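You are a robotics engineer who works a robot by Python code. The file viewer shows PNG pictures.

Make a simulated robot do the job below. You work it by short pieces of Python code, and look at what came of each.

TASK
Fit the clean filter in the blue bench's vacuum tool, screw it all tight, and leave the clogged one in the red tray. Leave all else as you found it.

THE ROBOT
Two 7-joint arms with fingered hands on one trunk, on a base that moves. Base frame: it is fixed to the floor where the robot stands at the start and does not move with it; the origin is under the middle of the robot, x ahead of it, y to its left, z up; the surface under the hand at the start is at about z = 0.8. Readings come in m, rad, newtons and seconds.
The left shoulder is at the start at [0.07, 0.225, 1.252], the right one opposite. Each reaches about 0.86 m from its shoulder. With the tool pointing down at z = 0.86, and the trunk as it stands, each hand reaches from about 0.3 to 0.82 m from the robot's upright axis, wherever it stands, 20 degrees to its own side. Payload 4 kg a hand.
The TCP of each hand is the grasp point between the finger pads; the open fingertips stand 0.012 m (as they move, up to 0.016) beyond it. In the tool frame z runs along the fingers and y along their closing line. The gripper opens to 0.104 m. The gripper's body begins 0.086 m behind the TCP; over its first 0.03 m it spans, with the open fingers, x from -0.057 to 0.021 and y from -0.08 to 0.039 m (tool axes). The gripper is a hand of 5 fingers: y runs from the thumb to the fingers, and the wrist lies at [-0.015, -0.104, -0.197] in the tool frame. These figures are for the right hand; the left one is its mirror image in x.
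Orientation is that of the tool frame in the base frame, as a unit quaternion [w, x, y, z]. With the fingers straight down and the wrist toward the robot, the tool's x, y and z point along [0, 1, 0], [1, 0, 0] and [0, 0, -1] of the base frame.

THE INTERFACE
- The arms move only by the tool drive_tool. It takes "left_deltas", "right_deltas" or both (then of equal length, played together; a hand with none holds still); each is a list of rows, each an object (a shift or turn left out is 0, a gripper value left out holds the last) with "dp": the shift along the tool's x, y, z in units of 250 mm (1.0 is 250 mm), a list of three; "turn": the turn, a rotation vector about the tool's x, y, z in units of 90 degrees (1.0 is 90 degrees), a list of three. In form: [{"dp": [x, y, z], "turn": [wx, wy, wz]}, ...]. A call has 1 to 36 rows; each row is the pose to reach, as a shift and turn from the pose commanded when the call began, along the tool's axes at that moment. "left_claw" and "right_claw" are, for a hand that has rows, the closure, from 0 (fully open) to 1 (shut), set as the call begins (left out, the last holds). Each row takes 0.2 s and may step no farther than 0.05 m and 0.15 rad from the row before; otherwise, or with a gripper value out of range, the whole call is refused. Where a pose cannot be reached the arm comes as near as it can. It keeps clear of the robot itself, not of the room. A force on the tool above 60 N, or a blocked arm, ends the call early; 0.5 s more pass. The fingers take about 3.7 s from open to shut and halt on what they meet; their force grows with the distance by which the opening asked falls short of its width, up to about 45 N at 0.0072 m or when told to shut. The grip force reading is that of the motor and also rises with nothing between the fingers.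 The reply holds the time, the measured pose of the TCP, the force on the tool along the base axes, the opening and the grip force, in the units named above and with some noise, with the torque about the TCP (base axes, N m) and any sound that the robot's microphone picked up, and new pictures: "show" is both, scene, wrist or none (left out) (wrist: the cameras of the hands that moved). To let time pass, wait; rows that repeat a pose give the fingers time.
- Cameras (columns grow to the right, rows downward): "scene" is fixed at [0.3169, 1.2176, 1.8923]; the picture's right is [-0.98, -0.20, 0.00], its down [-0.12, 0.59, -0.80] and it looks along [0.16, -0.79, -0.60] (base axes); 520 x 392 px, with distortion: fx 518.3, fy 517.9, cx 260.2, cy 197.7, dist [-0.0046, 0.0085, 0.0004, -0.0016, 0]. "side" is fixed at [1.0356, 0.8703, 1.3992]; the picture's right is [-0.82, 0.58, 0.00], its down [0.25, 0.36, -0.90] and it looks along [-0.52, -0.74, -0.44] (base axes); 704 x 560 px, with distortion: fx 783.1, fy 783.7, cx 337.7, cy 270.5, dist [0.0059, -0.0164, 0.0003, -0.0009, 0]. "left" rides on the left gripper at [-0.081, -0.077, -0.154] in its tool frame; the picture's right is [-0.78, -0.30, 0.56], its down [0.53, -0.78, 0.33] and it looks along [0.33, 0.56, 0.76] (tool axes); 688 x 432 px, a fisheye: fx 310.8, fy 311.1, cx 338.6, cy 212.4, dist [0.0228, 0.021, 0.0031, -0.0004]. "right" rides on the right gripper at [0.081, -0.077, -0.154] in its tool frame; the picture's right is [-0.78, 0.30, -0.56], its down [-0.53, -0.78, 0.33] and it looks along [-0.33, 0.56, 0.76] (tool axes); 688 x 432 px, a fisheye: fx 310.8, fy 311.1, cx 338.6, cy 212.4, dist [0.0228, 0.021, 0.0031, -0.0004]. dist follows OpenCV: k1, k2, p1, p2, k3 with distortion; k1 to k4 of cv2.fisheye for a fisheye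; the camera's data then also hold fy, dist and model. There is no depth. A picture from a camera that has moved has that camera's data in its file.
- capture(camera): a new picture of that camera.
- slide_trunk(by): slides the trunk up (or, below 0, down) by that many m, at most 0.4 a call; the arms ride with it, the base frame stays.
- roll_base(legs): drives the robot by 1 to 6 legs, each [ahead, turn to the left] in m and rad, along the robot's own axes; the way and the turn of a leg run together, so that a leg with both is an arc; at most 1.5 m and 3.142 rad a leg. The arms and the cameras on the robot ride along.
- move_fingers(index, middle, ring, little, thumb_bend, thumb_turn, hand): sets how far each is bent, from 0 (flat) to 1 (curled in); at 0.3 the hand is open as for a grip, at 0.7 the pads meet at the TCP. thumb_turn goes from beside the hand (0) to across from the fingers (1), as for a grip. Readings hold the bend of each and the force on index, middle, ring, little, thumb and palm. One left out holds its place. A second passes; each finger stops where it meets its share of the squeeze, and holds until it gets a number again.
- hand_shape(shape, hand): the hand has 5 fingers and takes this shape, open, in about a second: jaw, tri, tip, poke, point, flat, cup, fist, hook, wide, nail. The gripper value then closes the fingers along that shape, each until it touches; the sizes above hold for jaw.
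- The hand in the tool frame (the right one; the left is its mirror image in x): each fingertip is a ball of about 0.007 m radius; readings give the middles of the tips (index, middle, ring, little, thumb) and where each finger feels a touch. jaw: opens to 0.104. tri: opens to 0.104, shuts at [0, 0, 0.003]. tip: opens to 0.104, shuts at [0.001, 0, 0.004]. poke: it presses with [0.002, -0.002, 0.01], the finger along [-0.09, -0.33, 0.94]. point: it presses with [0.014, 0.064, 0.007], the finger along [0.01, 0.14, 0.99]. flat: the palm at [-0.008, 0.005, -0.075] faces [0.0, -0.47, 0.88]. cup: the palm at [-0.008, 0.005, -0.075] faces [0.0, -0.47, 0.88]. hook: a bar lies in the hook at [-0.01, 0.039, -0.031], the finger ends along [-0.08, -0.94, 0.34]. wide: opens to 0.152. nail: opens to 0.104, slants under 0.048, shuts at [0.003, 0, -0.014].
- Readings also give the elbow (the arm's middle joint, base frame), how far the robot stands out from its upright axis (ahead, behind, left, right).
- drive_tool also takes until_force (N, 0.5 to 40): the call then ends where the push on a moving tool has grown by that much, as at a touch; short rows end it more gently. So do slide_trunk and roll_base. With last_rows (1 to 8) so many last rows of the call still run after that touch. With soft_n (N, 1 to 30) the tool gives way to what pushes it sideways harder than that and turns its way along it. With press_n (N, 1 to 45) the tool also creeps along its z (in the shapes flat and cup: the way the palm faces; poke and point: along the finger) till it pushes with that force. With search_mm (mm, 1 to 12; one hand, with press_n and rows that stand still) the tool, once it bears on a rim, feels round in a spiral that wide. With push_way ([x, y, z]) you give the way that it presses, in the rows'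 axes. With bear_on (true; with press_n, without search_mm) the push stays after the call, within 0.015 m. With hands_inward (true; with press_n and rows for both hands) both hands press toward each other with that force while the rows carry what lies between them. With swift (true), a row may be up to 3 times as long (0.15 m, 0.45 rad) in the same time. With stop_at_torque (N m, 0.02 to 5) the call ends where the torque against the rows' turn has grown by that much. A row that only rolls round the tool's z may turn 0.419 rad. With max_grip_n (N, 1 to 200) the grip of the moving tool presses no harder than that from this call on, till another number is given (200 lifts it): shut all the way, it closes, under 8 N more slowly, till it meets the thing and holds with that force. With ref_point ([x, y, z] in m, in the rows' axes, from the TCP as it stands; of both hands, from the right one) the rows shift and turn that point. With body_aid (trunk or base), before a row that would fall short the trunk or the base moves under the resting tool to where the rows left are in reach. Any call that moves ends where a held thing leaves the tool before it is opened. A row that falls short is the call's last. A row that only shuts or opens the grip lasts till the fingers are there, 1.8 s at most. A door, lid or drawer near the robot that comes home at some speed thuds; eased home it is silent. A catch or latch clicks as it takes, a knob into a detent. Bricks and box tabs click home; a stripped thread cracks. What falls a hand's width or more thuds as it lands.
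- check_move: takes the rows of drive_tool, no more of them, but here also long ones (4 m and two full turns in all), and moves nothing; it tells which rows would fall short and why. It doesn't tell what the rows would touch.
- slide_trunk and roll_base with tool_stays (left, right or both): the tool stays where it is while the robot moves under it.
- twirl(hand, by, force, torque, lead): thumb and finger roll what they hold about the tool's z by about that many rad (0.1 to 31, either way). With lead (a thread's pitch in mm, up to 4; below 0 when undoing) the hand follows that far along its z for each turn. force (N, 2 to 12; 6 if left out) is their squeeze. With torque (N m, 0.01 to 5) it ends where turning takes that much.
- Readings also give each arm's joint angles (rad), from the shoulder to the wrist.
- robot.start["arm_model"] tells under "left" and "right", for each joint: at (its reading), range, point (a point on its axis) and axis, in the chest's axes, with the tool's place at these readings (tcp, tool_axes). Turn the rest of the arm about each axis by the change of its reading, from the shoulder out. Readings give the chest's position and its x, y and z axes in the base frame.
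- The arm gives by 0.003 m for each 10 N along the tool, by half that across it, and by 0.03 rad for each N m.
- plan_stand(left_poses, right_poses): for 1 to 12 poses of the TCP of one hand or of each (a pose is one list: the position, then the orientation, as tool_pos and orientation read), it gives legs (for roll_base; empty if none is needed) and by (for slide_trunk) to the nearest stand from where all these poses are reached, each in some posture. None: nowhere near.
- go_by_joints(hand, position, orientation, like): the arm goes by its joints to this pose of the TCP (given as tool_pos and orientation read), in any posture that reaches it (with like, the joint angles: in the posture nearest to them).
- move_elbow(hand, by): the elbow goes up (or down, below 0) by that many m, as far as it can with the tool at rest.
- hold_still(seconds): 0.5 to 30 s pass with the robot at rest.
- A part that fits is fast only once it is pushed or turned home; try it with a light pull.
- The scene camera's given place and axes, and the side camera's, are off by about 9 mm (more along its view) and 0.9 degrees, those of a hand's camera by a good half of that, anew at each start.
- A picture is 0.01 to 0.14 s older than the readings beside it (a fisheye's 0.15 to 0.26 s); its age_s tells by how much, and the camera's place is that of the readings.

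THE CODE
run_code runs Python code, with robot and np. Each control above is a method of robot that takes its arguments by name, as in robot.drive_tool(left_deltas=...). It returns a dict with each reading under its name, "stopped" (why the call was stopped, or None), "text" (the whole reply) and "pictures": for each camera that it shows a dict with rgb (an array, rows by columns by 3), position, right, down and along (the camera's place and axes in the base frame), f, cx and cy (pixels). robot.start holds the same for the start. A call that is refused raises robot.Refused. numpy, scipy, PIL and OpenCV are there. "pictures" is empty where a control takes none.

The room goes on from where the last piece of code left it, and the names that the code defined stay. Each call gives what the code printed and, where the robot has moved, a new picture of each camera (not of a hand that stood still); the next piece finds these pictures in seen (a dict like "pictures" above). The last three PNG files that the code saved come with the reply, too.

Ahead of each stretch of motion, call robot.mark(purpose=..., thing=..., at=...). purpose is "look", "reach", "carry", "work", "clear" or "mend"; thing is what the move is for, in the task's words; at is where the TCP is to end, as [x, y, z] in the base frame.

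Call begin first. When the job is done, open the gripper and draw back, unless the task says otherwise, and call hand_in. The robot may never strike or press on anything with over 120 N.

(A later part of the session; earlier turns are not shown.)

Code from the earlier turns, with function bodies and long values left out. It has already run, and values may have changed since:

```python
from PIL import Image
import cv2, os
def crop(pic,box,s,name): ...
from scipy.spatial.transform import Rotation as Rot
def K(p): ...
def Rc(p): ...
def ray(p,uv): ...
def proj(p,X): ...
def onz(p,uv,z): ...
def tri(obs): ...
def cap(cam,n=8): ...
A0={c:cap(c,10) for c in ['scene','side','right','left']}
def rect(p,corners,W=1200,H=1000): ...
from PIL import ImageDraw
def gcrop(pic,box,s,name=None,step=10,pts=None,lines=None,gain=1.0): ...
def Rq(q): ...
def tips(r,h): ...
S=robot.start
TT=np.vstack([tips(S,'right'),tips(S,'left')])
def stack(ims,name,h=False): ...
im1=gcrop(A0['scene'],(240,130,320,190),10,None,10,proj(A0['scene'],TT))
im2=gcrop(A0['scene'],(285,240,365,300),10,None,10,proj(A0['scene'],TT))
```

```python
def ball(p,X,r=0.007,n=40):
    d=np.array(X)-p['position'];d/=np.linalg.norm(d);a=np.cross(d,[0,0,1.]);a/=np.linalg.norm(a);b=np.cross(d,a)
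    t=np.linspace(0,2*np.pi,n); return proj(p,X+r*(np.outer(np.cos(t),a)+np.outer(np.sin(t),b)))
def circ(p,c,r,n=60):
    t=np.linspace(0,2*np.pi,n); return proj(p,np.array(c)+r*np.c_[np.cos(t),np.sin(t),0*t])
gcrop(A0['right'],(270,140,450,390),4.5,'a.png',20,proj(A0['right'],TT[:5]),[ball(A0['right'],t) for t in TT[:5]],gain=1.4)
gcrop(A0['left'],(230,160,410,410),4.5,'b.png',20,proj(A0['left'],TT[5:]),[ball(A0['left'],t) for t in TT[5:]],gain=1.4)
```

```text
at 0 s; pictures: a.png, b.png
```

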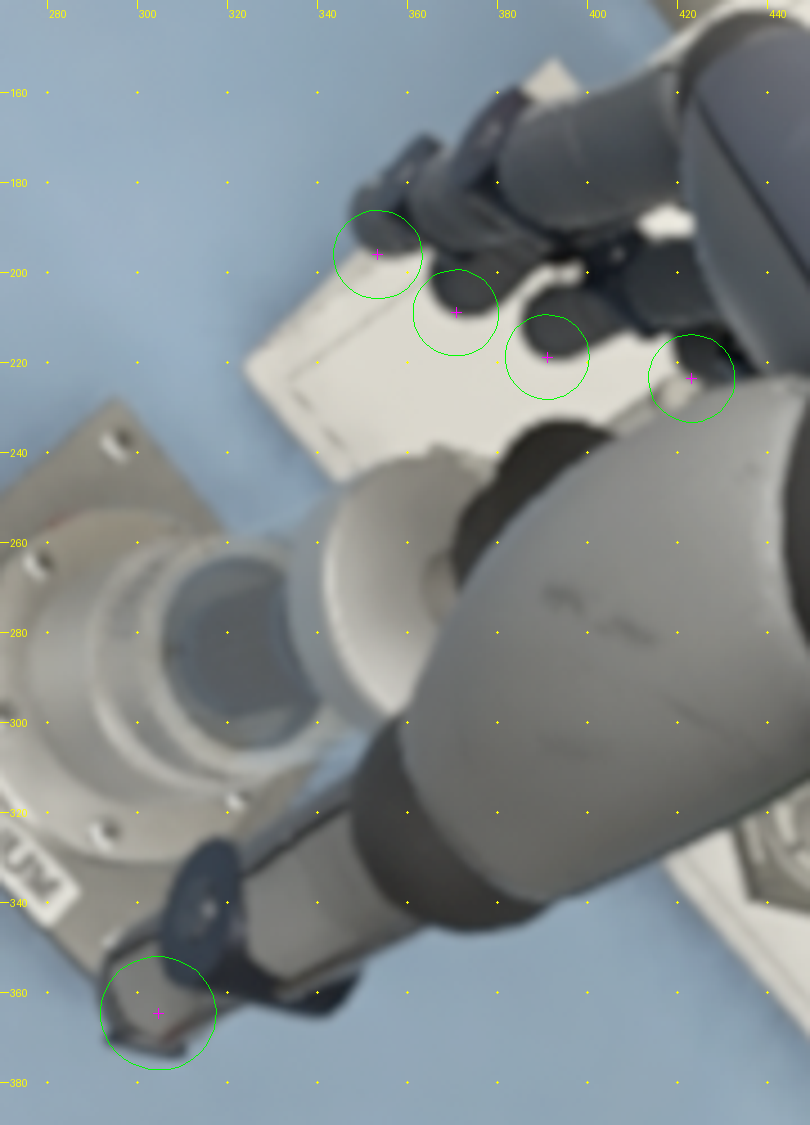

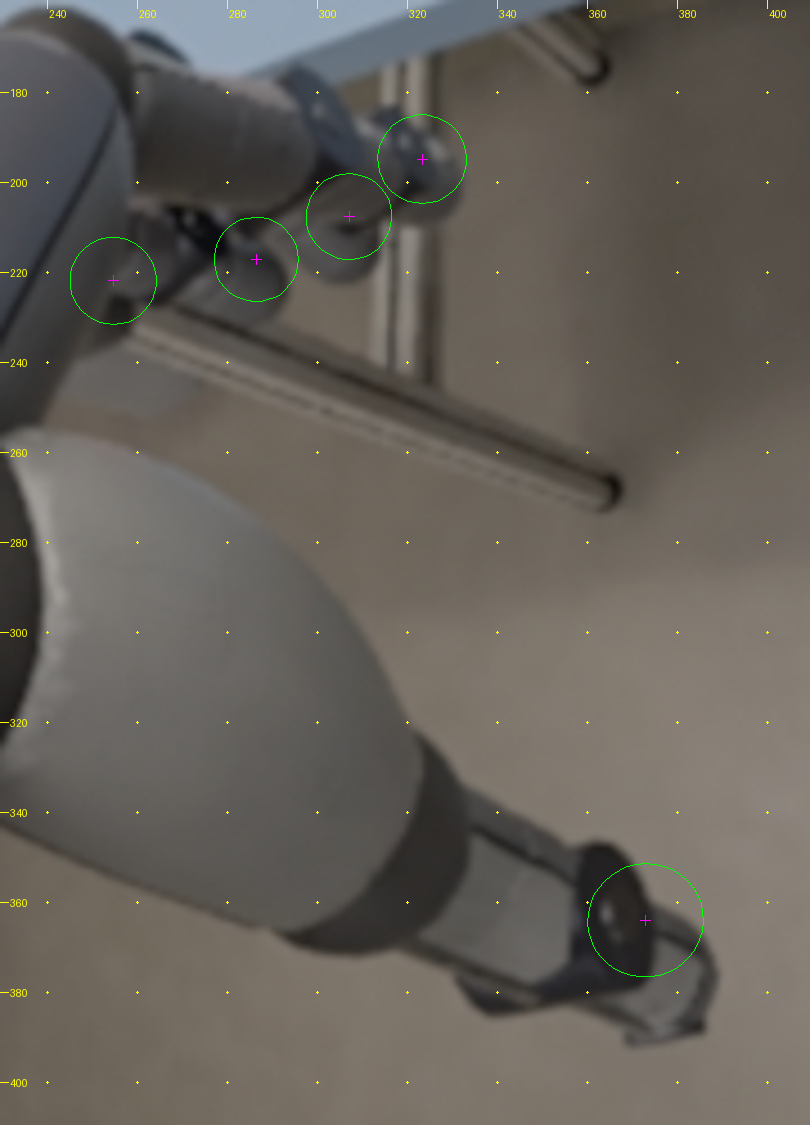

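```python
from scipy.optimize import least_squares
CAMS=['scene','side','right','left']
CAL={c:np.zeros(6) for c in CAMS}
def fix(p,c,x=None):
    x=CAL[c] if x is None else x
    q=dict(p);R=Rc(p);R2=R@Rot.from_rotvec(x[:3]).as_matrix()
    q['position']=np.array(p['position'])+R@x[3:];q['right'],q['down'],q['along']=R2.T;return q
OBS=[]
def ob(c,p,l,uv,s=0.6): OBS.append((c,{k:v for k,v in p.items() if k!='rgb'},l,np.array(uv,float),s))
c='side';p=A0[c]
for l,uv,s in [(TT[4],(257.2,222.5),1),(TT[0],(188.7,241.5),1),(TT[9],(552.3,301),1),(TT[8],(515.5,326.5),1),(TT[7],(502.3,336),1),(TT[6],(491.5,333),1),(TT[5],(481.5,326),1.5),
   ('filt',(232.6,416.3),.4),('red',(96.3,361.3),.5),('green',(172.3,362),.5),('s1',(184.9,318.3),.5),('s2',(238.4,312.4),.5),('s3',(231.8,289.0),.5),('s4',(180.5,294.3),.7),('bBL',(154.8,320.5),1),('bTL',(21,166.5),1),('bTR',(39,95.5),1)]: ob(c,p,l,uv,s)
c='scene';p=A0[c]
for l,uv,s in [(TT[4],(297.7,173.3),.8),(TT[9],(348.8,284.0),.8),(TT[0],(260.5,171.3),1.2),('filt',(212.1,252.5),.4),('red',(197.2,205.3),.4),('green',(216.7,219.6),.4),('s1',(259.5,201.2),.5),('s2',(280.5,208.9),.5),('s3',(293.1,195.9),.5),('bBL',(248.8,196),.8),('bTL',(206.3,117),.8),('bTR',(272.3,69.2),.8)]: ob(c,p,l,uv,s)
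c='right';p=A0[c]
for l,uv,s in [(TT[0],(355.5,187.5),1.2),(TT[1],(373.5,201.5),1.2),(TT[2],(394,210.5),1.2),(TT[4],(303.5,360),2),('filt',(122.3,27.8),.5),('green',(220.3,65),.6),('red',(292.6,62),.6),('s1',(296.3,237.3),.6),('s2',(240.5,287.9),.6),('bBL',(323.5,221),1.5),('bTL',(540.5,58.5),1.5)]: ob(c,p,l,uv,s)
c='left';p=A0[c]
for l,uv,s in [(TT[5],(323.5,201),1.2),(TT[6],(304.5,213.5),1.2),(TT[7],(284,223),1.2),(TT[9],(377,377),2),('filt',(381.6,30.5),.5)]: ob(c,p,l,uv,s)
LM={}; EXTRA=[]
def BA(verbose=True):
    names=sorted({o[2] for o in OBS if isinstance(o[2],str)})
    X0=[]
    for n in names:
        oo=[(fix(o[1],o[0]),o[3]) for o in OBS if isinstance(o[2],str) and o[2]==n]
        X0.append(LM[n] if n in LM else (tri(oo)[0] if len(oo)>1 else onz(*oo[0],0.8)))
    def res(x):
        cal={c:x[6*i:6*i+6] for i,c in enumerate(CAMS)};L=dict(zip(names,x[24:].reshape(-1,3)));r=[]
        for c,p,l,uv,s in OBS: r+=list((proj(fix(p,c,cal[c]),L[l] if isinstance(l,str) else l)[0]-uv)/s)
        for c in CAMS:
            k=1 if c in('scene','side') else .6
            r+=list(cal[c][:3]/(0.012*k))+list(cal[c][3:]/(np.array([.007,.007,.012])*k))
        r+=[(L['red'][2]-L['green'][2])/.0003]+[(L[a][2]-L['s1'][2])/.0002 for a in('s2','s3','s4')]
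        for e in EXTRA: r+=list(np.atleast_1d(e(L)))
        return np.array(r)
    s=least_squares(res,np.r_[np.concatenate([CAL[c] for c in CAMS]),np.ravel(X0)],x_scale=0.01)
    for i,c in enumerate(CAMS): CAL[c]=s.x[6*i:6*i+6]
    sd=np.sqrt(np.diag(np.linalg.pinv(s.jac.T@s.jac)))
    for n,X,e in zip(names,s.x[24:].reshape(-1,3),sd[24:].reshape(-1,3)):
        LM[n]=X
        if verbose: print(n,X.round(4),(e*1000).round(1))
    if verbose:
        print({c:CAL[c].round(4) for c in CAMS}); print('cost',s.cost,'n',len(OBS))
        for i,o in enumerate(OBS):
            e=s.fun[2*i:2*i+2]
            if np.abs(e).max()>1.8: print(i,o[0],o[2],(e*o[4]).round(1))
BA()
```

```text
bBL [ 0.6431 -0.1387  0.8049] [1.4 2.  2.1]
bTL [ 0.7864 -0.19    1.0632] [1.7 2.  1.5]
bTR [ 0.6445 -0.5796  1.0642] [2.6 8.4 3.3]
filt [0.6822 0.1784 0.8341] [1.1 1.2 1.2]
green [0.7005 0.0551 0.8523] [1.1 1.  1.1]
red [ 0.7791 -0.0019  0.8523] [1.2 1.2 1.2]
s1 [ 0.6042 -0.1158  0.8073] [1.  1.1 1.3]
s2 [ 0.5276 -0.086   0.8073] [0.9 0.9 1.3]
s3 [ 0.4972 -0.1622  0.8073] [1.3 1.9 1.3]
s4 [ 0.5747 -0.1927  0.8073] [1.8 2.8 1.3]
{'scene': array([-0.023 , -0.009 ,  0.0075, -0.0015,  0.0037,  0.0188]), 'side': array([ 0.0039,  0.0129, -0.0042,  0.0024,  0.0024,  0.0044]), 'right': array([-0.0022, -0.0044, -0.003 , -0.0003,  0.0053,  0.004 ]), 'left': array([ 0.0018,  0.0028,  0.0028, -0.0006, -0.0038,  0.0081])}
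cost 13.831237787763477 n 45
at 0 s; pictures: none, as the robot has not moved
```

```python
C=np.mean([LM[k] for k in('s1','s2','s3','s4')],0)[:2];print(C)
def F(A): return {c:fix(p,c) for c,p in A.items()}
B=F(A0)
def rings(p,c,L): return [circ(p,[c[0],c[1],z],r) for z,r in L]
model=[(0.814,0.036),(0.848,0.025),(0.866,0.022),(0.922,0.021),(0.931,0.021),(0.965,0.017)]
gcrop(B['side'],(170,200,250,330),8,'a.png',10,None,rings(B['side'],C,model),1.3)
gcrop(B['scene'],(250,150,300,215),16,'b.png',10,None,rings(B['scene'],C,model),1.3)
gcrop(B['right'],(240,220,420,350),6,'c.png',10,None,rings(B['right'],C,model),1.3)
print([ (z,proj(B['side'],[*C,z])[0].round(1)) for z in np.arange(0.8,0.98,0.02)])
```

```text
[ 0.55094255 -0.1391784 ]
[(np.float64(0.8), array([209.3, 307.2])), (np.float64(0.8200000000000001), array([208.5, 296. ])), (np.float64(0.8400000000000001), array([207.7, 284.7])), (np.float64(0.8600000000000001), array([206.9, 273.2])), (np.float64(0.8800000000000001), array([206.1, 261.6])), (np.float64(0.9000000000000001), array([205.3, 249.8])), (np.float64(0.9200000000000002), array([204.5, 237.8])), (np.float64(0.9400000000000002), array([203.6, 225.7])), (np.float64(0.9600000000000002), array([202.7, 213.4]))]
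at 0 s; pictures: a.png, b.png, c.png
```

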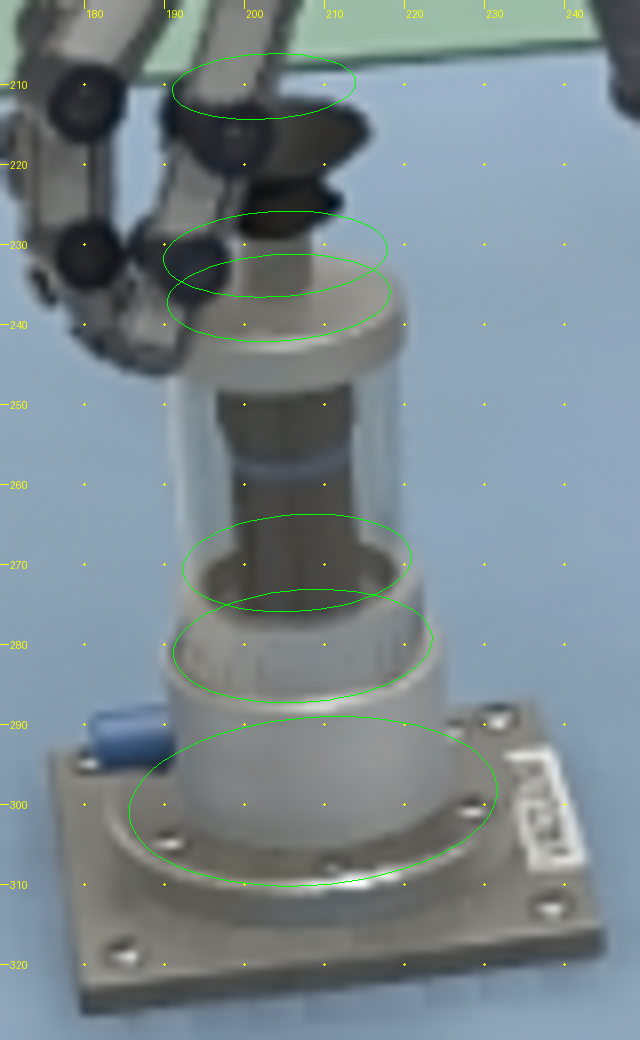

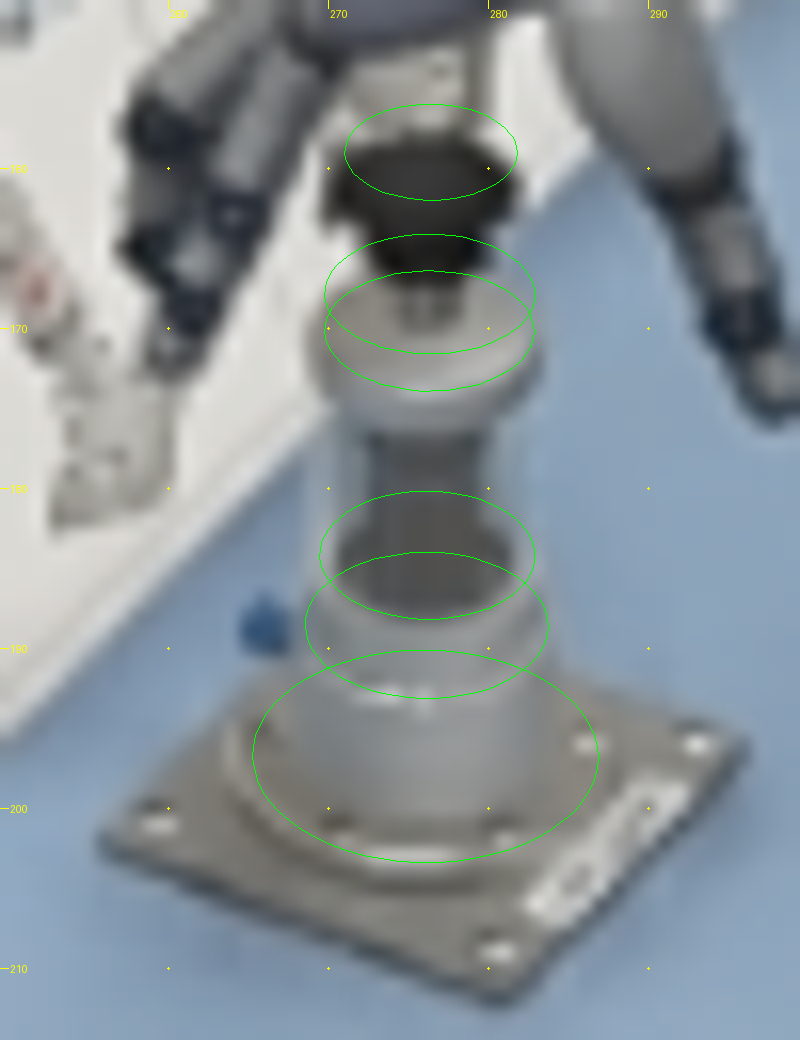

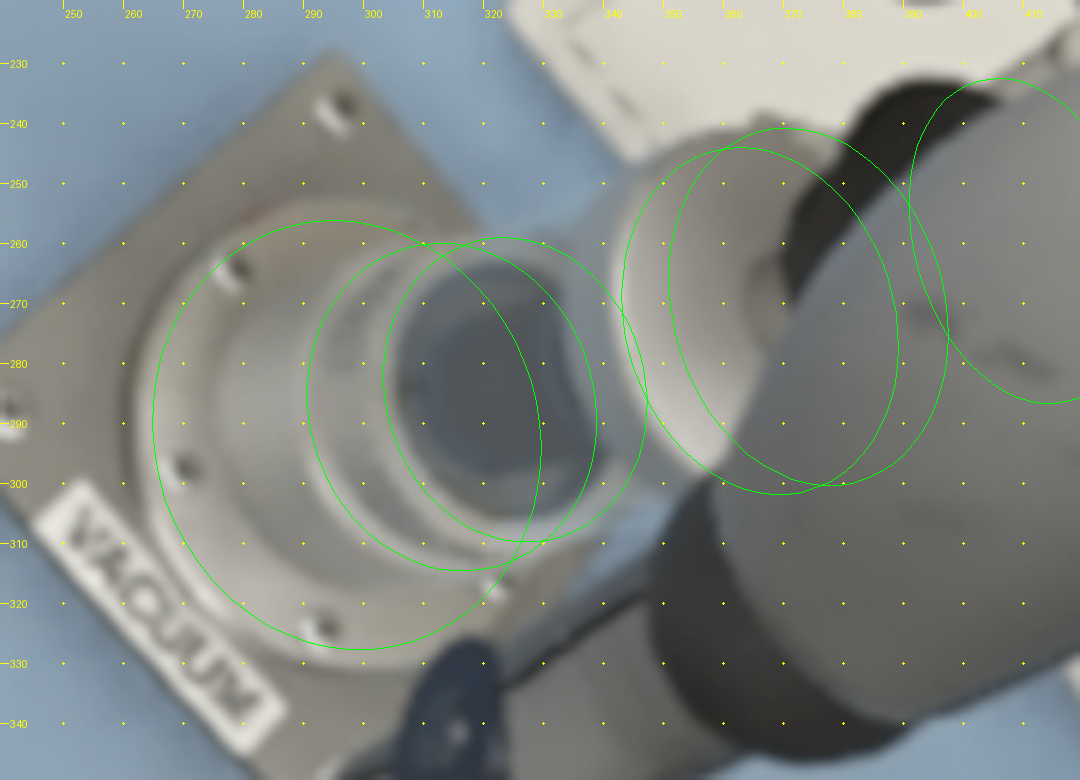

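```python
R0=np.array([[0,1,0],[1,0,0],[0,0,-1.]]).T
def Ry(deg): return Rot.from_euler('z',deg,degrees=True).as_matrix()@R0
CMD={h:(np.array(S[h+'_tool_pos'],float),Rq(S[h+'_orientation'])) for h in('left','right')}
def rows_of(h,poses):
    p0,Rr=CMD[h]
    return [{'dp':list(map(float,Rr.T@(np.array(p)-p0)/0.25)),'turn':list(map(float,Rot.from_matrix(Rr.T@R).as_rotvec()/(np.pi/2)))} for p,R in poses]
for sg in(1,-1):
    ps=[([*C,0.912],Ry(sg*a)) for a in range(0,171,10)]
    print(robot.check_move(right_deltas=rows_of('right',ps))['text'])
print('edge',[onz(B['side'],uv,0.8).round(3) for uv in[(264,205),(330,345),(380,451),(430,557)]])
print('tray',[onz(B['side'],uv,0.826).round(3) for uv in[(189,453),(311,435),(332,497),(199,520)]])
print('tray',[onz(B['scene'],uv,0.826).round(3) for uv in[(188,257),(226,275),(202,301),(163,280.5)]])
model=[(0.814,0.039),(0.847,0.027),(0.862,0.0235),(0.911,0.0225),(0.920,0.0225),(0.955,0.019)]
C=np.array([0.5505,-0.1388])
stack([gcrop(B['side'],(170,200,250,330),8,None,10,None,rings(B['side'],C,model),1.3),
gcrop(B['scene'],(250,150,300,215),16,None,10,None,rings(B['scene'],C,model),1.3)],'a.png',True)
gcrop(B['right'],(240,220,420,350),6,'c.png',10,None,rings(B['right'],C,model),1.3)
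```

```text
every row is in reach
right fingertips at the last pose, as now bent (base frame): [[0.493, -0.135, 0.91], [0.495, -0.118, 0.909], [0.498, -0.102, 0.913], [0.503, -0.087, 0.932], [0.609, -0.15, 0.911]]
right hand would fall short: row 14, 15, 16, 17, 18 (row 14: joint 6, 7 at its end (1 is at the shoulder); short by 0.002 m and 0.122 rad; another posture of the arm reaches the last pose; with body_aid the robot looks for a place from which the rows are in reach)
right fingertips at the last pose, as now bent (base frame): [[0.495, -0.155, 0.91], [0.491, -0.139, 0.909], [0.488, -0.122, 0.913], [0.488, -0.107, 0.932], [0.609, -0.129, 0.911]]
edge [array([ 0.245, -0.481,  0.8  ]), array([0.46 , 0.066, 0.8  ]), array([0.551, 0.297, 0.8  ]), array([0.613, 0.455, 0.8  ])]
tray [array([0.751, 0.201, 0.826]), array([0.62 , 0.253, 0.826]), array([0.66 , 0.352, 0.826]), array([0.789, 0.302, 0.826])]
tray [array([0.748, 0.201, 0.826]), array([0.623, 0.249, 0.826]), array([0.662, 0.351, 0.826]), array([0.788, 0.301, 0.826])]
at 0 s; pictures: scene, side, a.png, c.png
```

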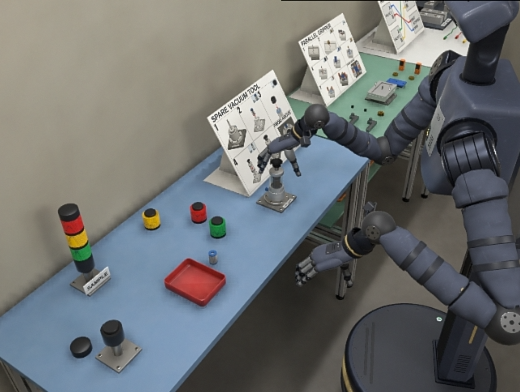

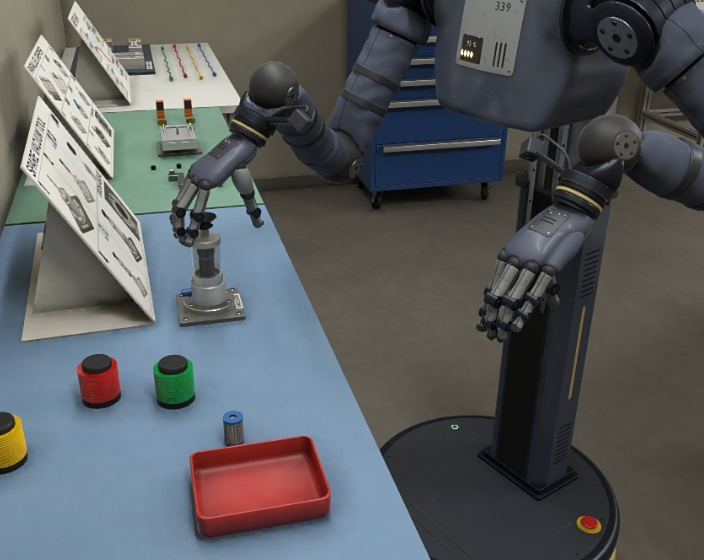

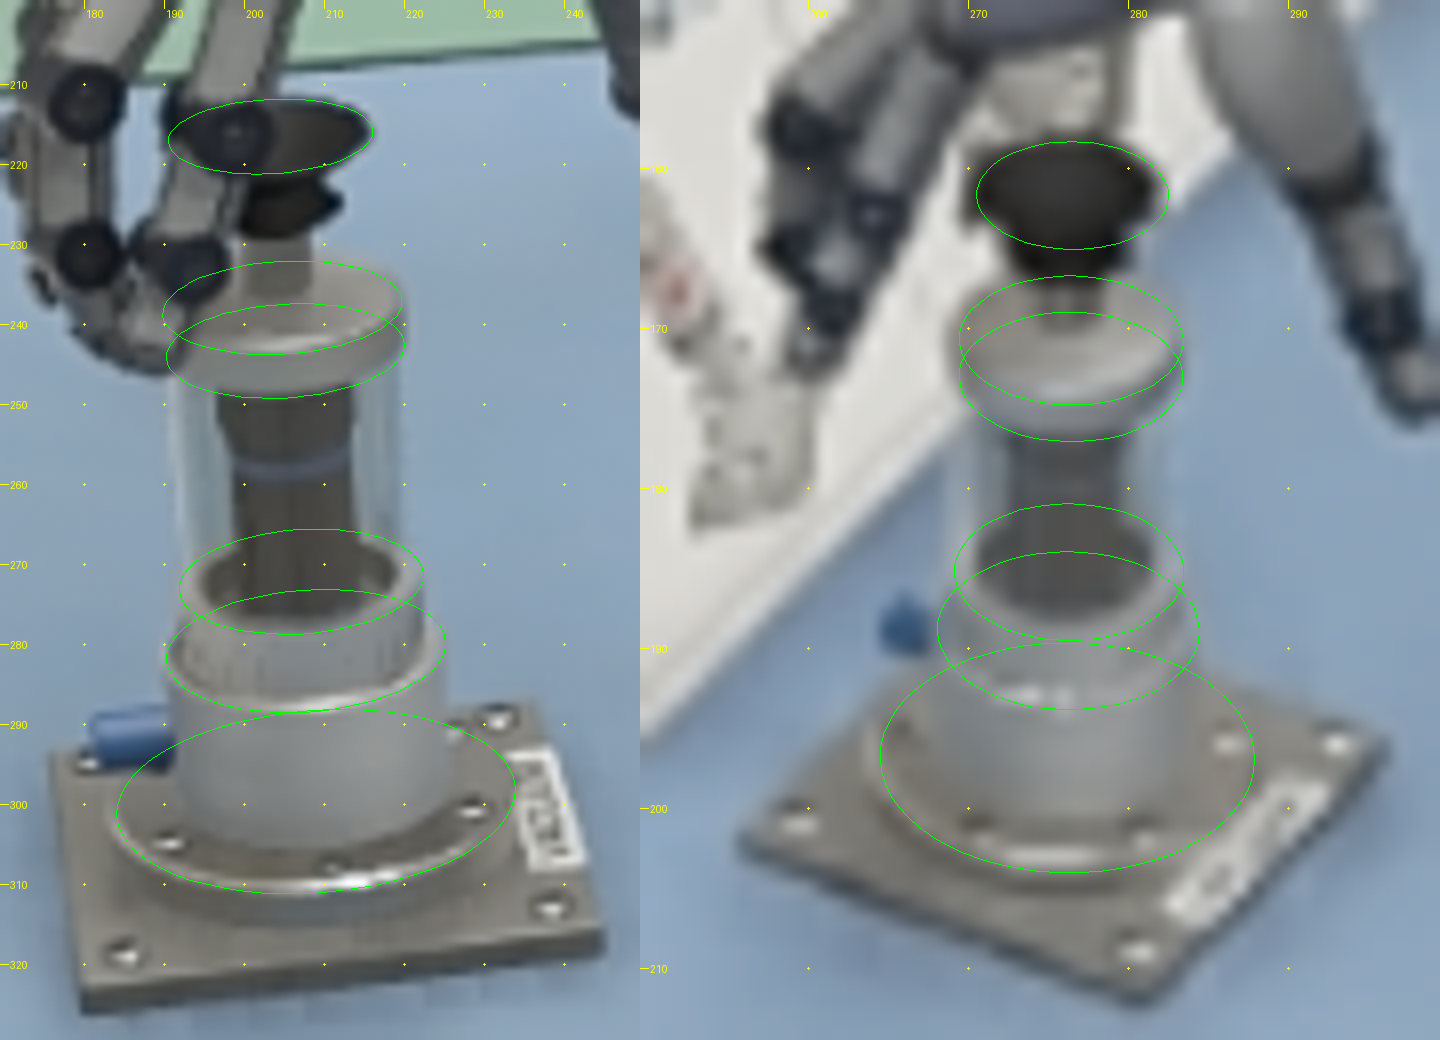

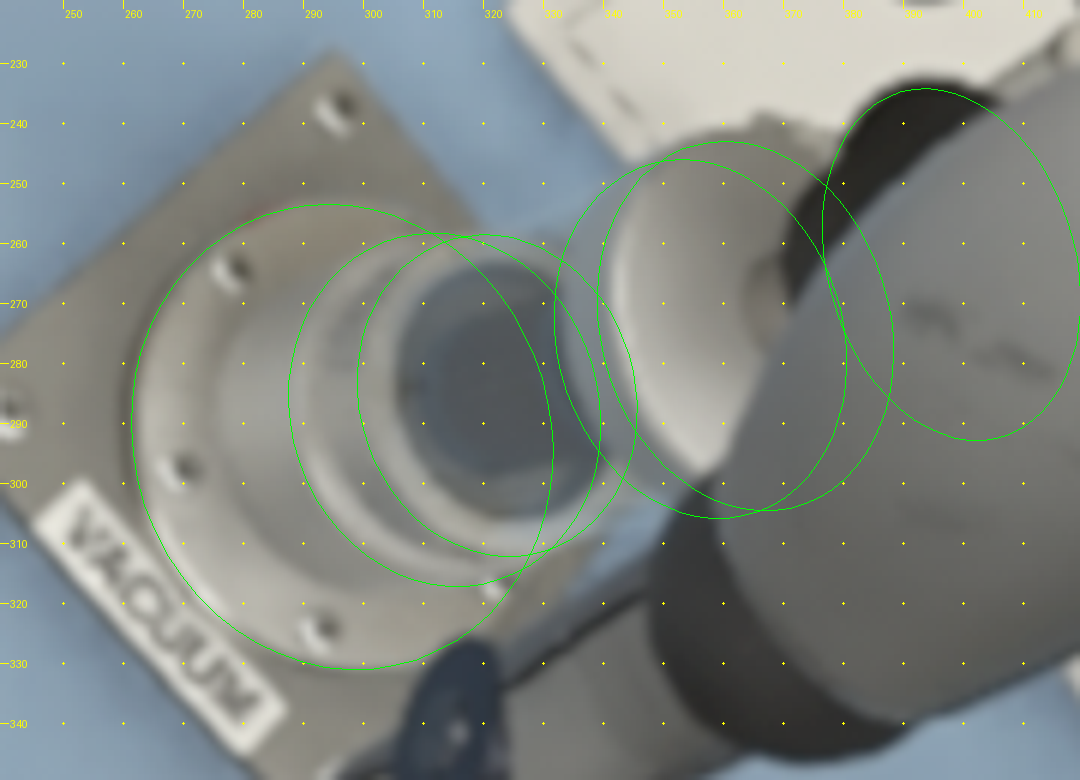

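```python
from scipy.spatial.transform import Slerp
from scipy.interpolate import PchipInterpolator
LAST={'r':S}
def yaw(R): 
    M=R@R0.T; return float(np.degrees(np.arctan2(M[1,0],M[0,0])))
def rep(r,h):
    R=Rq(r[h+'_orientation'])
    print('t',r['time'],h,'pos',r[h+'_tool_pos'],'yaw %.1f'%yaw(R),'z',R[:,2].round(3),'F',r[h+'_force'],'T',r[h+'_torque'],'gap',r[h+'_finger_gap'],'g',r[h+'_grasp_force'],r[h+'_finger forces'],'STOP:',r['stopped'])
    known=('time','left_','right_','trunk','robot x','stands out','chest')
    for l in r['text'].split('\n'):
        if not l.startswith(known) or 'touch' in l: print('   >',l)
def drive(poses,quiet=False,**kw):
    a={h+'_deltas':rows_of(h,ps) for h,ps in poses.items()}
    r=robot.drive_tool(**a,**kw);LAST['r']=r
    for h,ps in poses.items():
        if r['stopped'] or any(k in kw for k in('press_n','soft_n')): sync(h,r)
        else: CMD[h]=(np.array(ps[-1][0],float),ps[-1][1])
        if not quiet: rep(r,h)
    return r
def sync(h,r): CMD[h]=(np.array(r[h+'_tool_pos'],float),Rq(r[h+'_orientation']))
def path(h,wps,n=None,vmax=0.04,wmax=0.14,rad=0.03):
    # wps: list of (pos,R); rounded corners, eased ends
    W=[CMD[h]]+[(np.array(p,float),R) for p,R in wps]
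    Ps=np.array([w[0] for w in W]);Rs=Rot.from_matrix([w[1] for w in W])
    d=[max(np.linalg.norm(Ps[i+1]-Ps[i])/vmax,(Rs[i].inv()*Rs[i+1]).magnitude()/wmax,1e-3) for i in range(len(W)-1)]
    s=np.r_[0,np.cumsum(d)];sl=Slerp(s,Rs)
    lin=lambda t:np.array([np.interp(t,s,Ps[:,k]) for k in range(3)])
    def pos(t):
        for i in range(1,len(W)-1):
            a=d[i-1]*min(.5,rad/max(np.linalg.norm(Ps[i]-Ps[i-1]),1e-6));b=d[i]*min(.5,rad/max(np.linalg.norm(Ps[i+1]-Ps[i]),1e-6))
            if s[i]-a<t<s[i]+b:
                u=(t-s[i]+a)/(a+b);return (1-u)**2*lin(s[i]-a)+2*u*(1-u)*Ps[i]+u*u*lin(s[i]+b)
        return lin(t)
    if n is None: n=max(2,int(np.ceil(s[-1]+2)))
    v=np.minimum(1,np.minimum(np.arange(1,n+1),np.arange(n,0,-1))/3.);ts=np.minimum(np.cumsum(v)/v.sum()*s[-1],s[-1])
    return [(pos(t),sl(t).as_matrix()) for t in ts]
def clos(g): return float(np.clip(1-g/0.104,0,1))
C=np.array([0.551,-0.139])
robot.mark(purpose='reach',thing='bowl of the vacuum tool',at=[*C,0.916])
r=robot.hand_shape(shape='tri',hand='right');rep(r,'right')
r=drive({'right':path('right',[([*C,0.935],Ry(-28)),([*C,0.916],Ry(-55))])},right_claw=clos(0.064))
print(r['right_fingertips'],r['right_joint angles'])
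```

```text
t 1.6 right pos [0.5686, -0.1061, 0.9011] yaw 5.4 z [-0.104  0.084 -0.991] F [50.1, 4.2, -28.7] T [0.91, 1.33, 1.61] gap 0.0952 g 0.1 [0.0, 0.0, 93.8, 28.7, 0.0, 0.0] STOP: the force on the tool passed its limit at 62 N (the readings are from after the stop); the commanded pose is now the measured one
   > right_touch: [-, -, [-0.0244, -0.0077, -0.0327], [-0.035, -0.0092, -0.0603], -]
   > stops so far: 1, the hardest at 62 N
   > stopped: the force on the tool passed its limit at 62 N (the readings are from after the stop); the commanded pose is now the measured one
t 4.3 right pos [0.5598, -0.1419, 0.8935] yaw -51.3 z [-0.029  0.077 -0.997] F [-19.2, -12.2, 17.1] T [0.96, -0.94, 0.38] gap 0.0615 g 0.0 [0.1, 0.1, 26.1, 0.0, 15.5, 0.0] STOP: None
   > right_touch: [-, -, [-0.0206, -0.0098, -0.0597], -, [0.0048, -0.0307, -0.0626]]
   > right joints allow a turn about the tool's z of: [0.349, -4.189]
   > stops so far: 1, the hardest at 62 N
[[0.0078, 0.0396, 0.0044], [-0.0087, 0.0389, 0.0037], [-0.0253, -0.0046, -0.0562], [-0.0373, -0.0092, -0.0619], [0.0009, -0.0401, 0.0031]] [0.567, 0.133, -0.602, 1.611, -0.157, -1.909, 1.342]
at 4 s; hardest force stop 62 N; pictures: scene, right, left, side
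```

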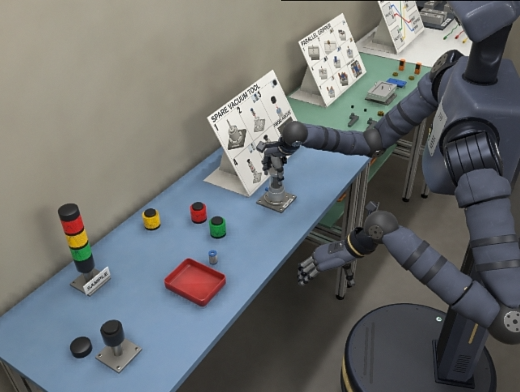

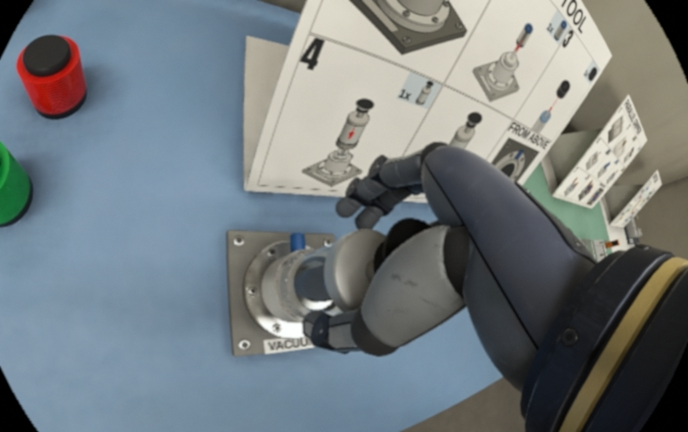

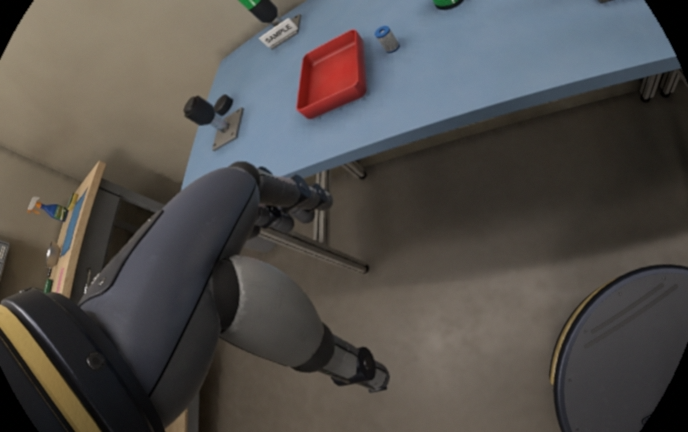

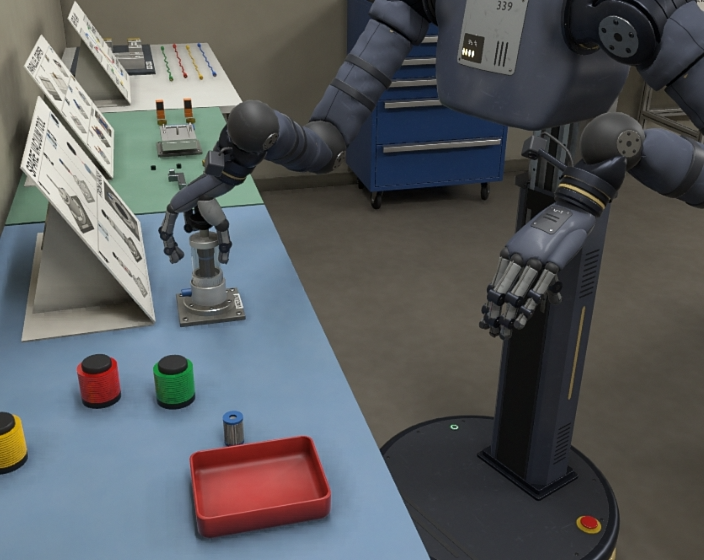

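```python
import re, json
def getcmd(h,n=6):
    rng=np.random.default_rng(1);D=[]
    for i in range(n):
        dp=rng.normal(size=3)*0.15;rv=rng.normal(size=3);rv*=rng.uniform(1.5,3)/np.linalg.norm(rv)
        t=robot.check_move(**{h+'_deltas':[{'dp':list(map(float,dp/.25)),'turn':list(map(float,rv/(np.pi/2)))}]})['text']
        D.append((dp,Rot.from_rotvec(rv).as_matrix(),np.array(json.loads(re.search(r'\(base frame\): (\[\[.*\]\])',t).group(1)))))
    r=LAST['r'];Rm=Rq(r[h+'_orientation'])
    def res(x):
        R=Rot.from_rotvec(x[3:6]).as_matrix()@Rm;T=x[6:].reshape(5,3)
        return np.concatenate([(x[:3]+(dp+T@Q.T)@R.T-Y).ravel() for dp,Q,Y in D])
    s=least_squares(res,np.r_[r[h+'_tool_pos'],0,0,0,np.ravel(r[h+'_fingertips'])])
    return s.x[:3],Rot.from_rotvec(s.x[3:6]).as_matrix()@Rm,s.x[6:].reshape(5,3),np.abs(s.fun).max()
import time;t0=time.time()
p,R,T,e=getcmd('right');print(p.round(4),yaw(R),R[:,2].round(3),T.round(4),e,time.time()-t0)
print(LAST['r']['text'])
A1={c:cap(c,6) for c in ['side','right']};B=F(A1)
gcrop(B['side'],(150,180,250,330),7,'a.png',10,None,rings(B['side'],C,model),1.3)
gcrop(B['right'],(220,180,460,370),5,'b.png',20,None,rings(B['right'],C,model),1.3)
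crop(A1['right'],(280,0,620,200),4,'c.png')
```

```text
[ 0.5649 -0.1376  0.8844] -51.447654075271856 [-0.066  0.053 -0.996] [[ 0.008   0.0389  0.0039]
 [-0.0091  0.0386  0.004 ]
 [-0.025  -0.0049 -0.0561]
 [-0.0369 -0.0091 -0.0621]
 [ 0.001  -0.0401  0.0029]] 0.0005010448271537404 2.866741418838501
time: 4.3
left_tool_pos: [0.3459, 0.3135, 0.9346]
left_orientation: [0.001, 0.706, 0.708, 0.001]
left_force: [-0.4, -0.2, -0.6]
left_torque: [0.02, 0.04, 0.0]
left_finger_gap: 0.1035
left_grasp_force: 0.0
left_shape: jaw
left_bend: [0.3, 0.3, 0.3, 0.3, 0.3, 0.97]
left_finger forces: [0.0, 0.1, 0.1, 0.0, 0.0, 0.0]
left_fingertips: [[-0.006, 0.0582, 0.0029], [0.0106, 0.0587, 0.0043], [0.0276, 0.0595, 0.0], [0.0429, 0.0577, -0.0188], [0.0001, -0.0599, 0.0016]]
left_joint angles: [-0.483, 0.768, 0.262, 2.508, 0.564, -1.346, 0.48]
left_elbow: [-0.021, 0.4568, 1.0364]
right_tool_pos: [0.5598, -0.1419, 0.8935]
right_orientation: [-0.041, 0.943, 0.331, -0.001]
right_force: [-19.2, -12.2, 17.1]
right_torque: [0.96, -0.94, 0.38]
right_finger_gap: 0.0615
right_grasp_force: 0.0
right_shape: tri
right_bend: [0.45, 0.45, 0.95, 0.96, 0.48, 0.99]
right_finger forces: [0.1, 0.1, 26.1, 0.0, 15.5, 0.0]
right_fingertips: [[0.0078, 0.0396, 0.0044], [-0.0087, 0.0389, 0.0037], [-0.0253, -0.0046, -0.0562], [-0.0373, -0.0092, -0.0619], [0.0009, -0.0401, 0.0031]]
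right_touch: [-, -, [-0.0206, -0.0098, -0.0597], -, [0.0048, -0.0307, -0.0626]]
right_joint angles: [0.567, 0.133, -0.602, 1.611, -0.157, -1.909, 1.342]
right_elbow: [0.2625, -0.2561, 0.983]
right joints allow a turn about the tool's z of: [0.349, -4.189]
trunk travel left (down, up): [-0.747, 0.193]
robot x, y, heading: [0.0032, -0.003, -0.001]
stands out: [0.611, 0.27, 0.536, 0.328]
chest position: [-0.0047, -0.0019, 1.2522]
chest axes: [[1.0, 0.0018, 0.0048], [-0.0018, 1.0, 0.0018], [-0.0048, -0.0018, 1.0]]
stops so far: 1, the hardest at 62 N
at 4 s; pictures: scene, side, a.png, b.png, c.png
```

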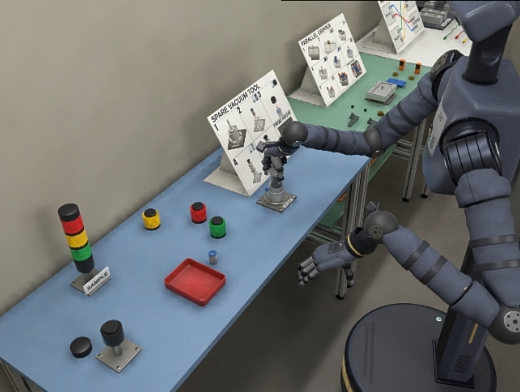

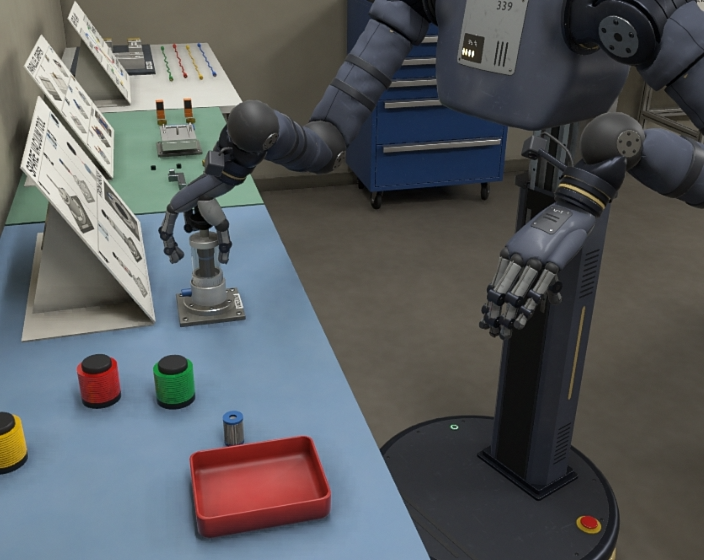

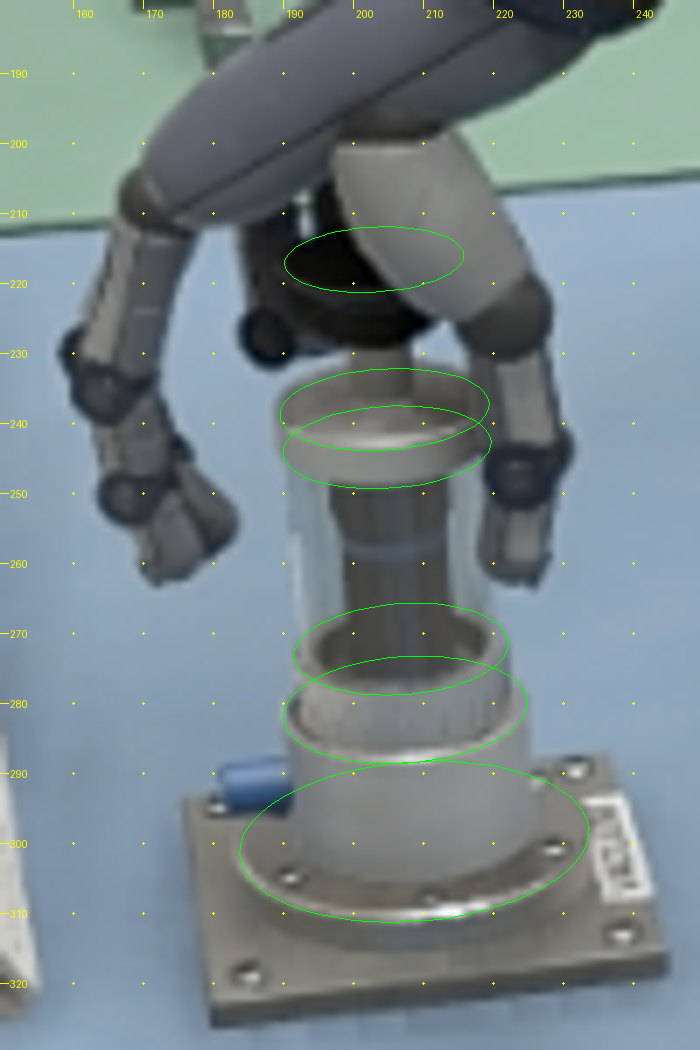

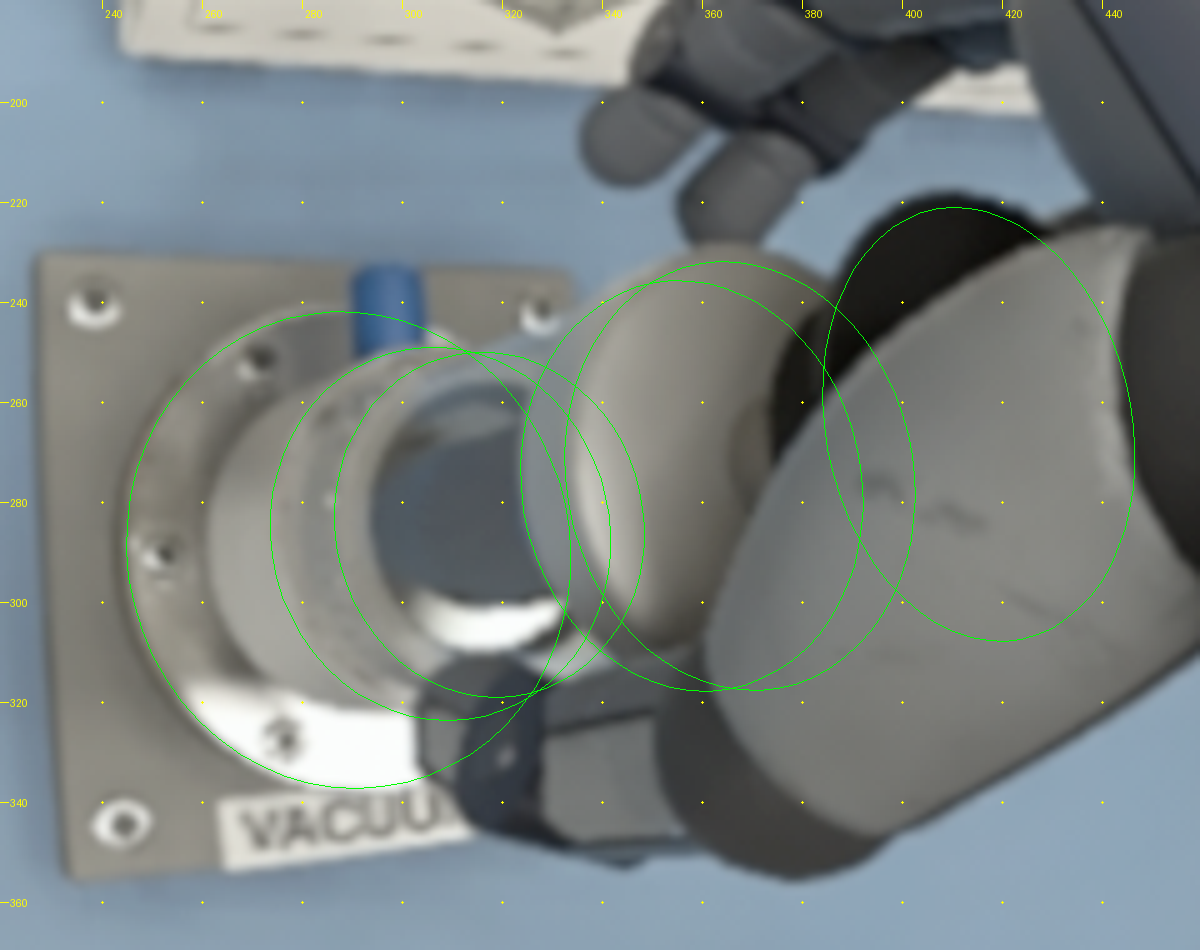

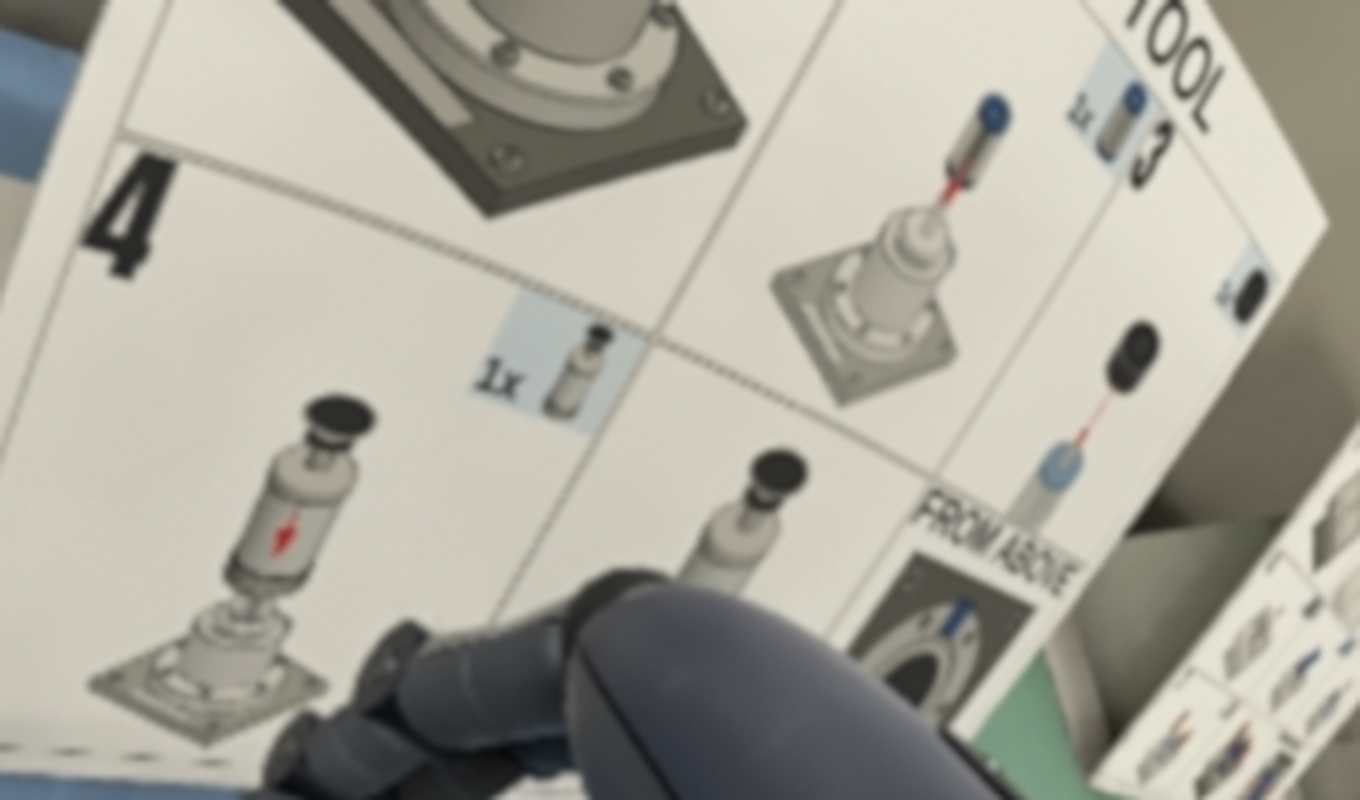

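```python
def sync(h,r=None):
    p,R,T,e=getcmd(h); CMD[h]=(p,R); LAST['tips_'+h]=T
sync('right')
r=LAST['r'];Rm=Rq(r['right_orientation'])
for t in ([-0.0206,-0.0098,-0.0597],[0.0048,-0.0307,-0.0626]):
    w=np.array(r['right_tool_pos'])+Rm@t;print(w.round(4),np.linalg.norm(w[:2]-C))
robot.mark(purpose='mend',thing='bowl of the vacuum tool',at=[*C,0.919])
r=drive({'right':path('right',[([0.551,-0.1395,0.903],Ry(-53)),([*C,0.919],Ry(-55))],n=6)})
print(r['text'])
```

```text
[ 0.5393 -0.1517  0.9532] 0.01725437759041089
[ 0.5462 -0.1198  0.9584] 0.01976054346658786
t 6.0 right pos [0.5503, -0.139, 0.9188] yaw -55.2 z [-0.003 -0.003 -1.   ] F [-0.2, 0.9, 0.4] T [0.0, 0.0, -0.01] gap 0.0625 g 0.2 [0.0, 0.0, 0.0, 0.0, 0.0, 0.0] STOP: None
   > right joints allow a turn about the tool's z of: [0.175, -4.712]
   > stops so far: 1, the hardest at 62 N
time: 6.0
left_tool_pos: [0.3495, 0.3152, 0.9332]
left_orientation: [0.0, 0.706, 0.708, 0.0]
left_force: [0.1, -0.2, 1.0]
left_torque: [0.0, 0.02, 0.02]
left_finger_gap: 0.1035
left_grasp_force: 0.0
left_shape: jaw
left_bend: [0.3, 0.3, 0.3, 0.3, 0.3, 0.97]
left_finger forces: [0.0, 0.0, 0.1, 0.0, 0.1, 0.0]
left_fingertips: [[-0.006, 0.0582, 0.0029], [0.0106, 0.0587, 0.0043], [0.0276, 0.0595, 0.0], [0.0429, 0.0577, -0.0188], [0.0001, -0.0599, 0.0016]]
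left_joint angles: [-0.482, 0.77, 0.262, 2.508, 0.565, -1.347, 0.482]
left_elbow: [-0.0221, 0.4602, 1.0367]
right_tool_pos: [0.5503, -0.139, 0.9188]
right_orientation: [0.001, 0.954, 0.299, -0.002]
right_force: [-0.2, 0.9, 0.4]
right_torque: [0.0, 0.0, -0.01]
right_finger_gap: 0.0625
right_grasp_force: 0.2
right_shape: tri
right_bend: [0.45, 0.45, 0.94, 0.96, 0.47, 0.99]
right_finger forces: [0.0, 0.0, 0.0, 0.0, 0.0, 0.0]
right_fingertips: [[0.0078, 0.0396, 0.0044], [-0.0087, 0.0389, 0.0037], [-0.0239, -0.0091, -0.0531], [-0.0364, -0.0079, -0.0624], [-0.0001, -0.0405, 0.0032]]
right_joint angles: [0.536, 0.035, -0.552, 1.669, -0.38, -2.011, 1.264]
right_elbow: [0.2553, -0.2256, 0.9809]
right joints allow a turn about the tool's z of: [0.175, -4.712]
trunk travel left (down, up): [-0.747, 0.193]
robot x, y, heading: [0.0032, -0.003, -0.001]
stands out: [0.598, 0.27, 0.538, 0.308]
chest position: [0.0009, -0.001, 1.2519]
chest axes: [[1.0, 0.0019, -0.0002], [-0.0019, 1.0, 0.0001], [0.0002, -0.0001, 1.0]]
stops so far: 1, the hardest at 62 N
at 6 s; pictures: scene, right, left, side
```

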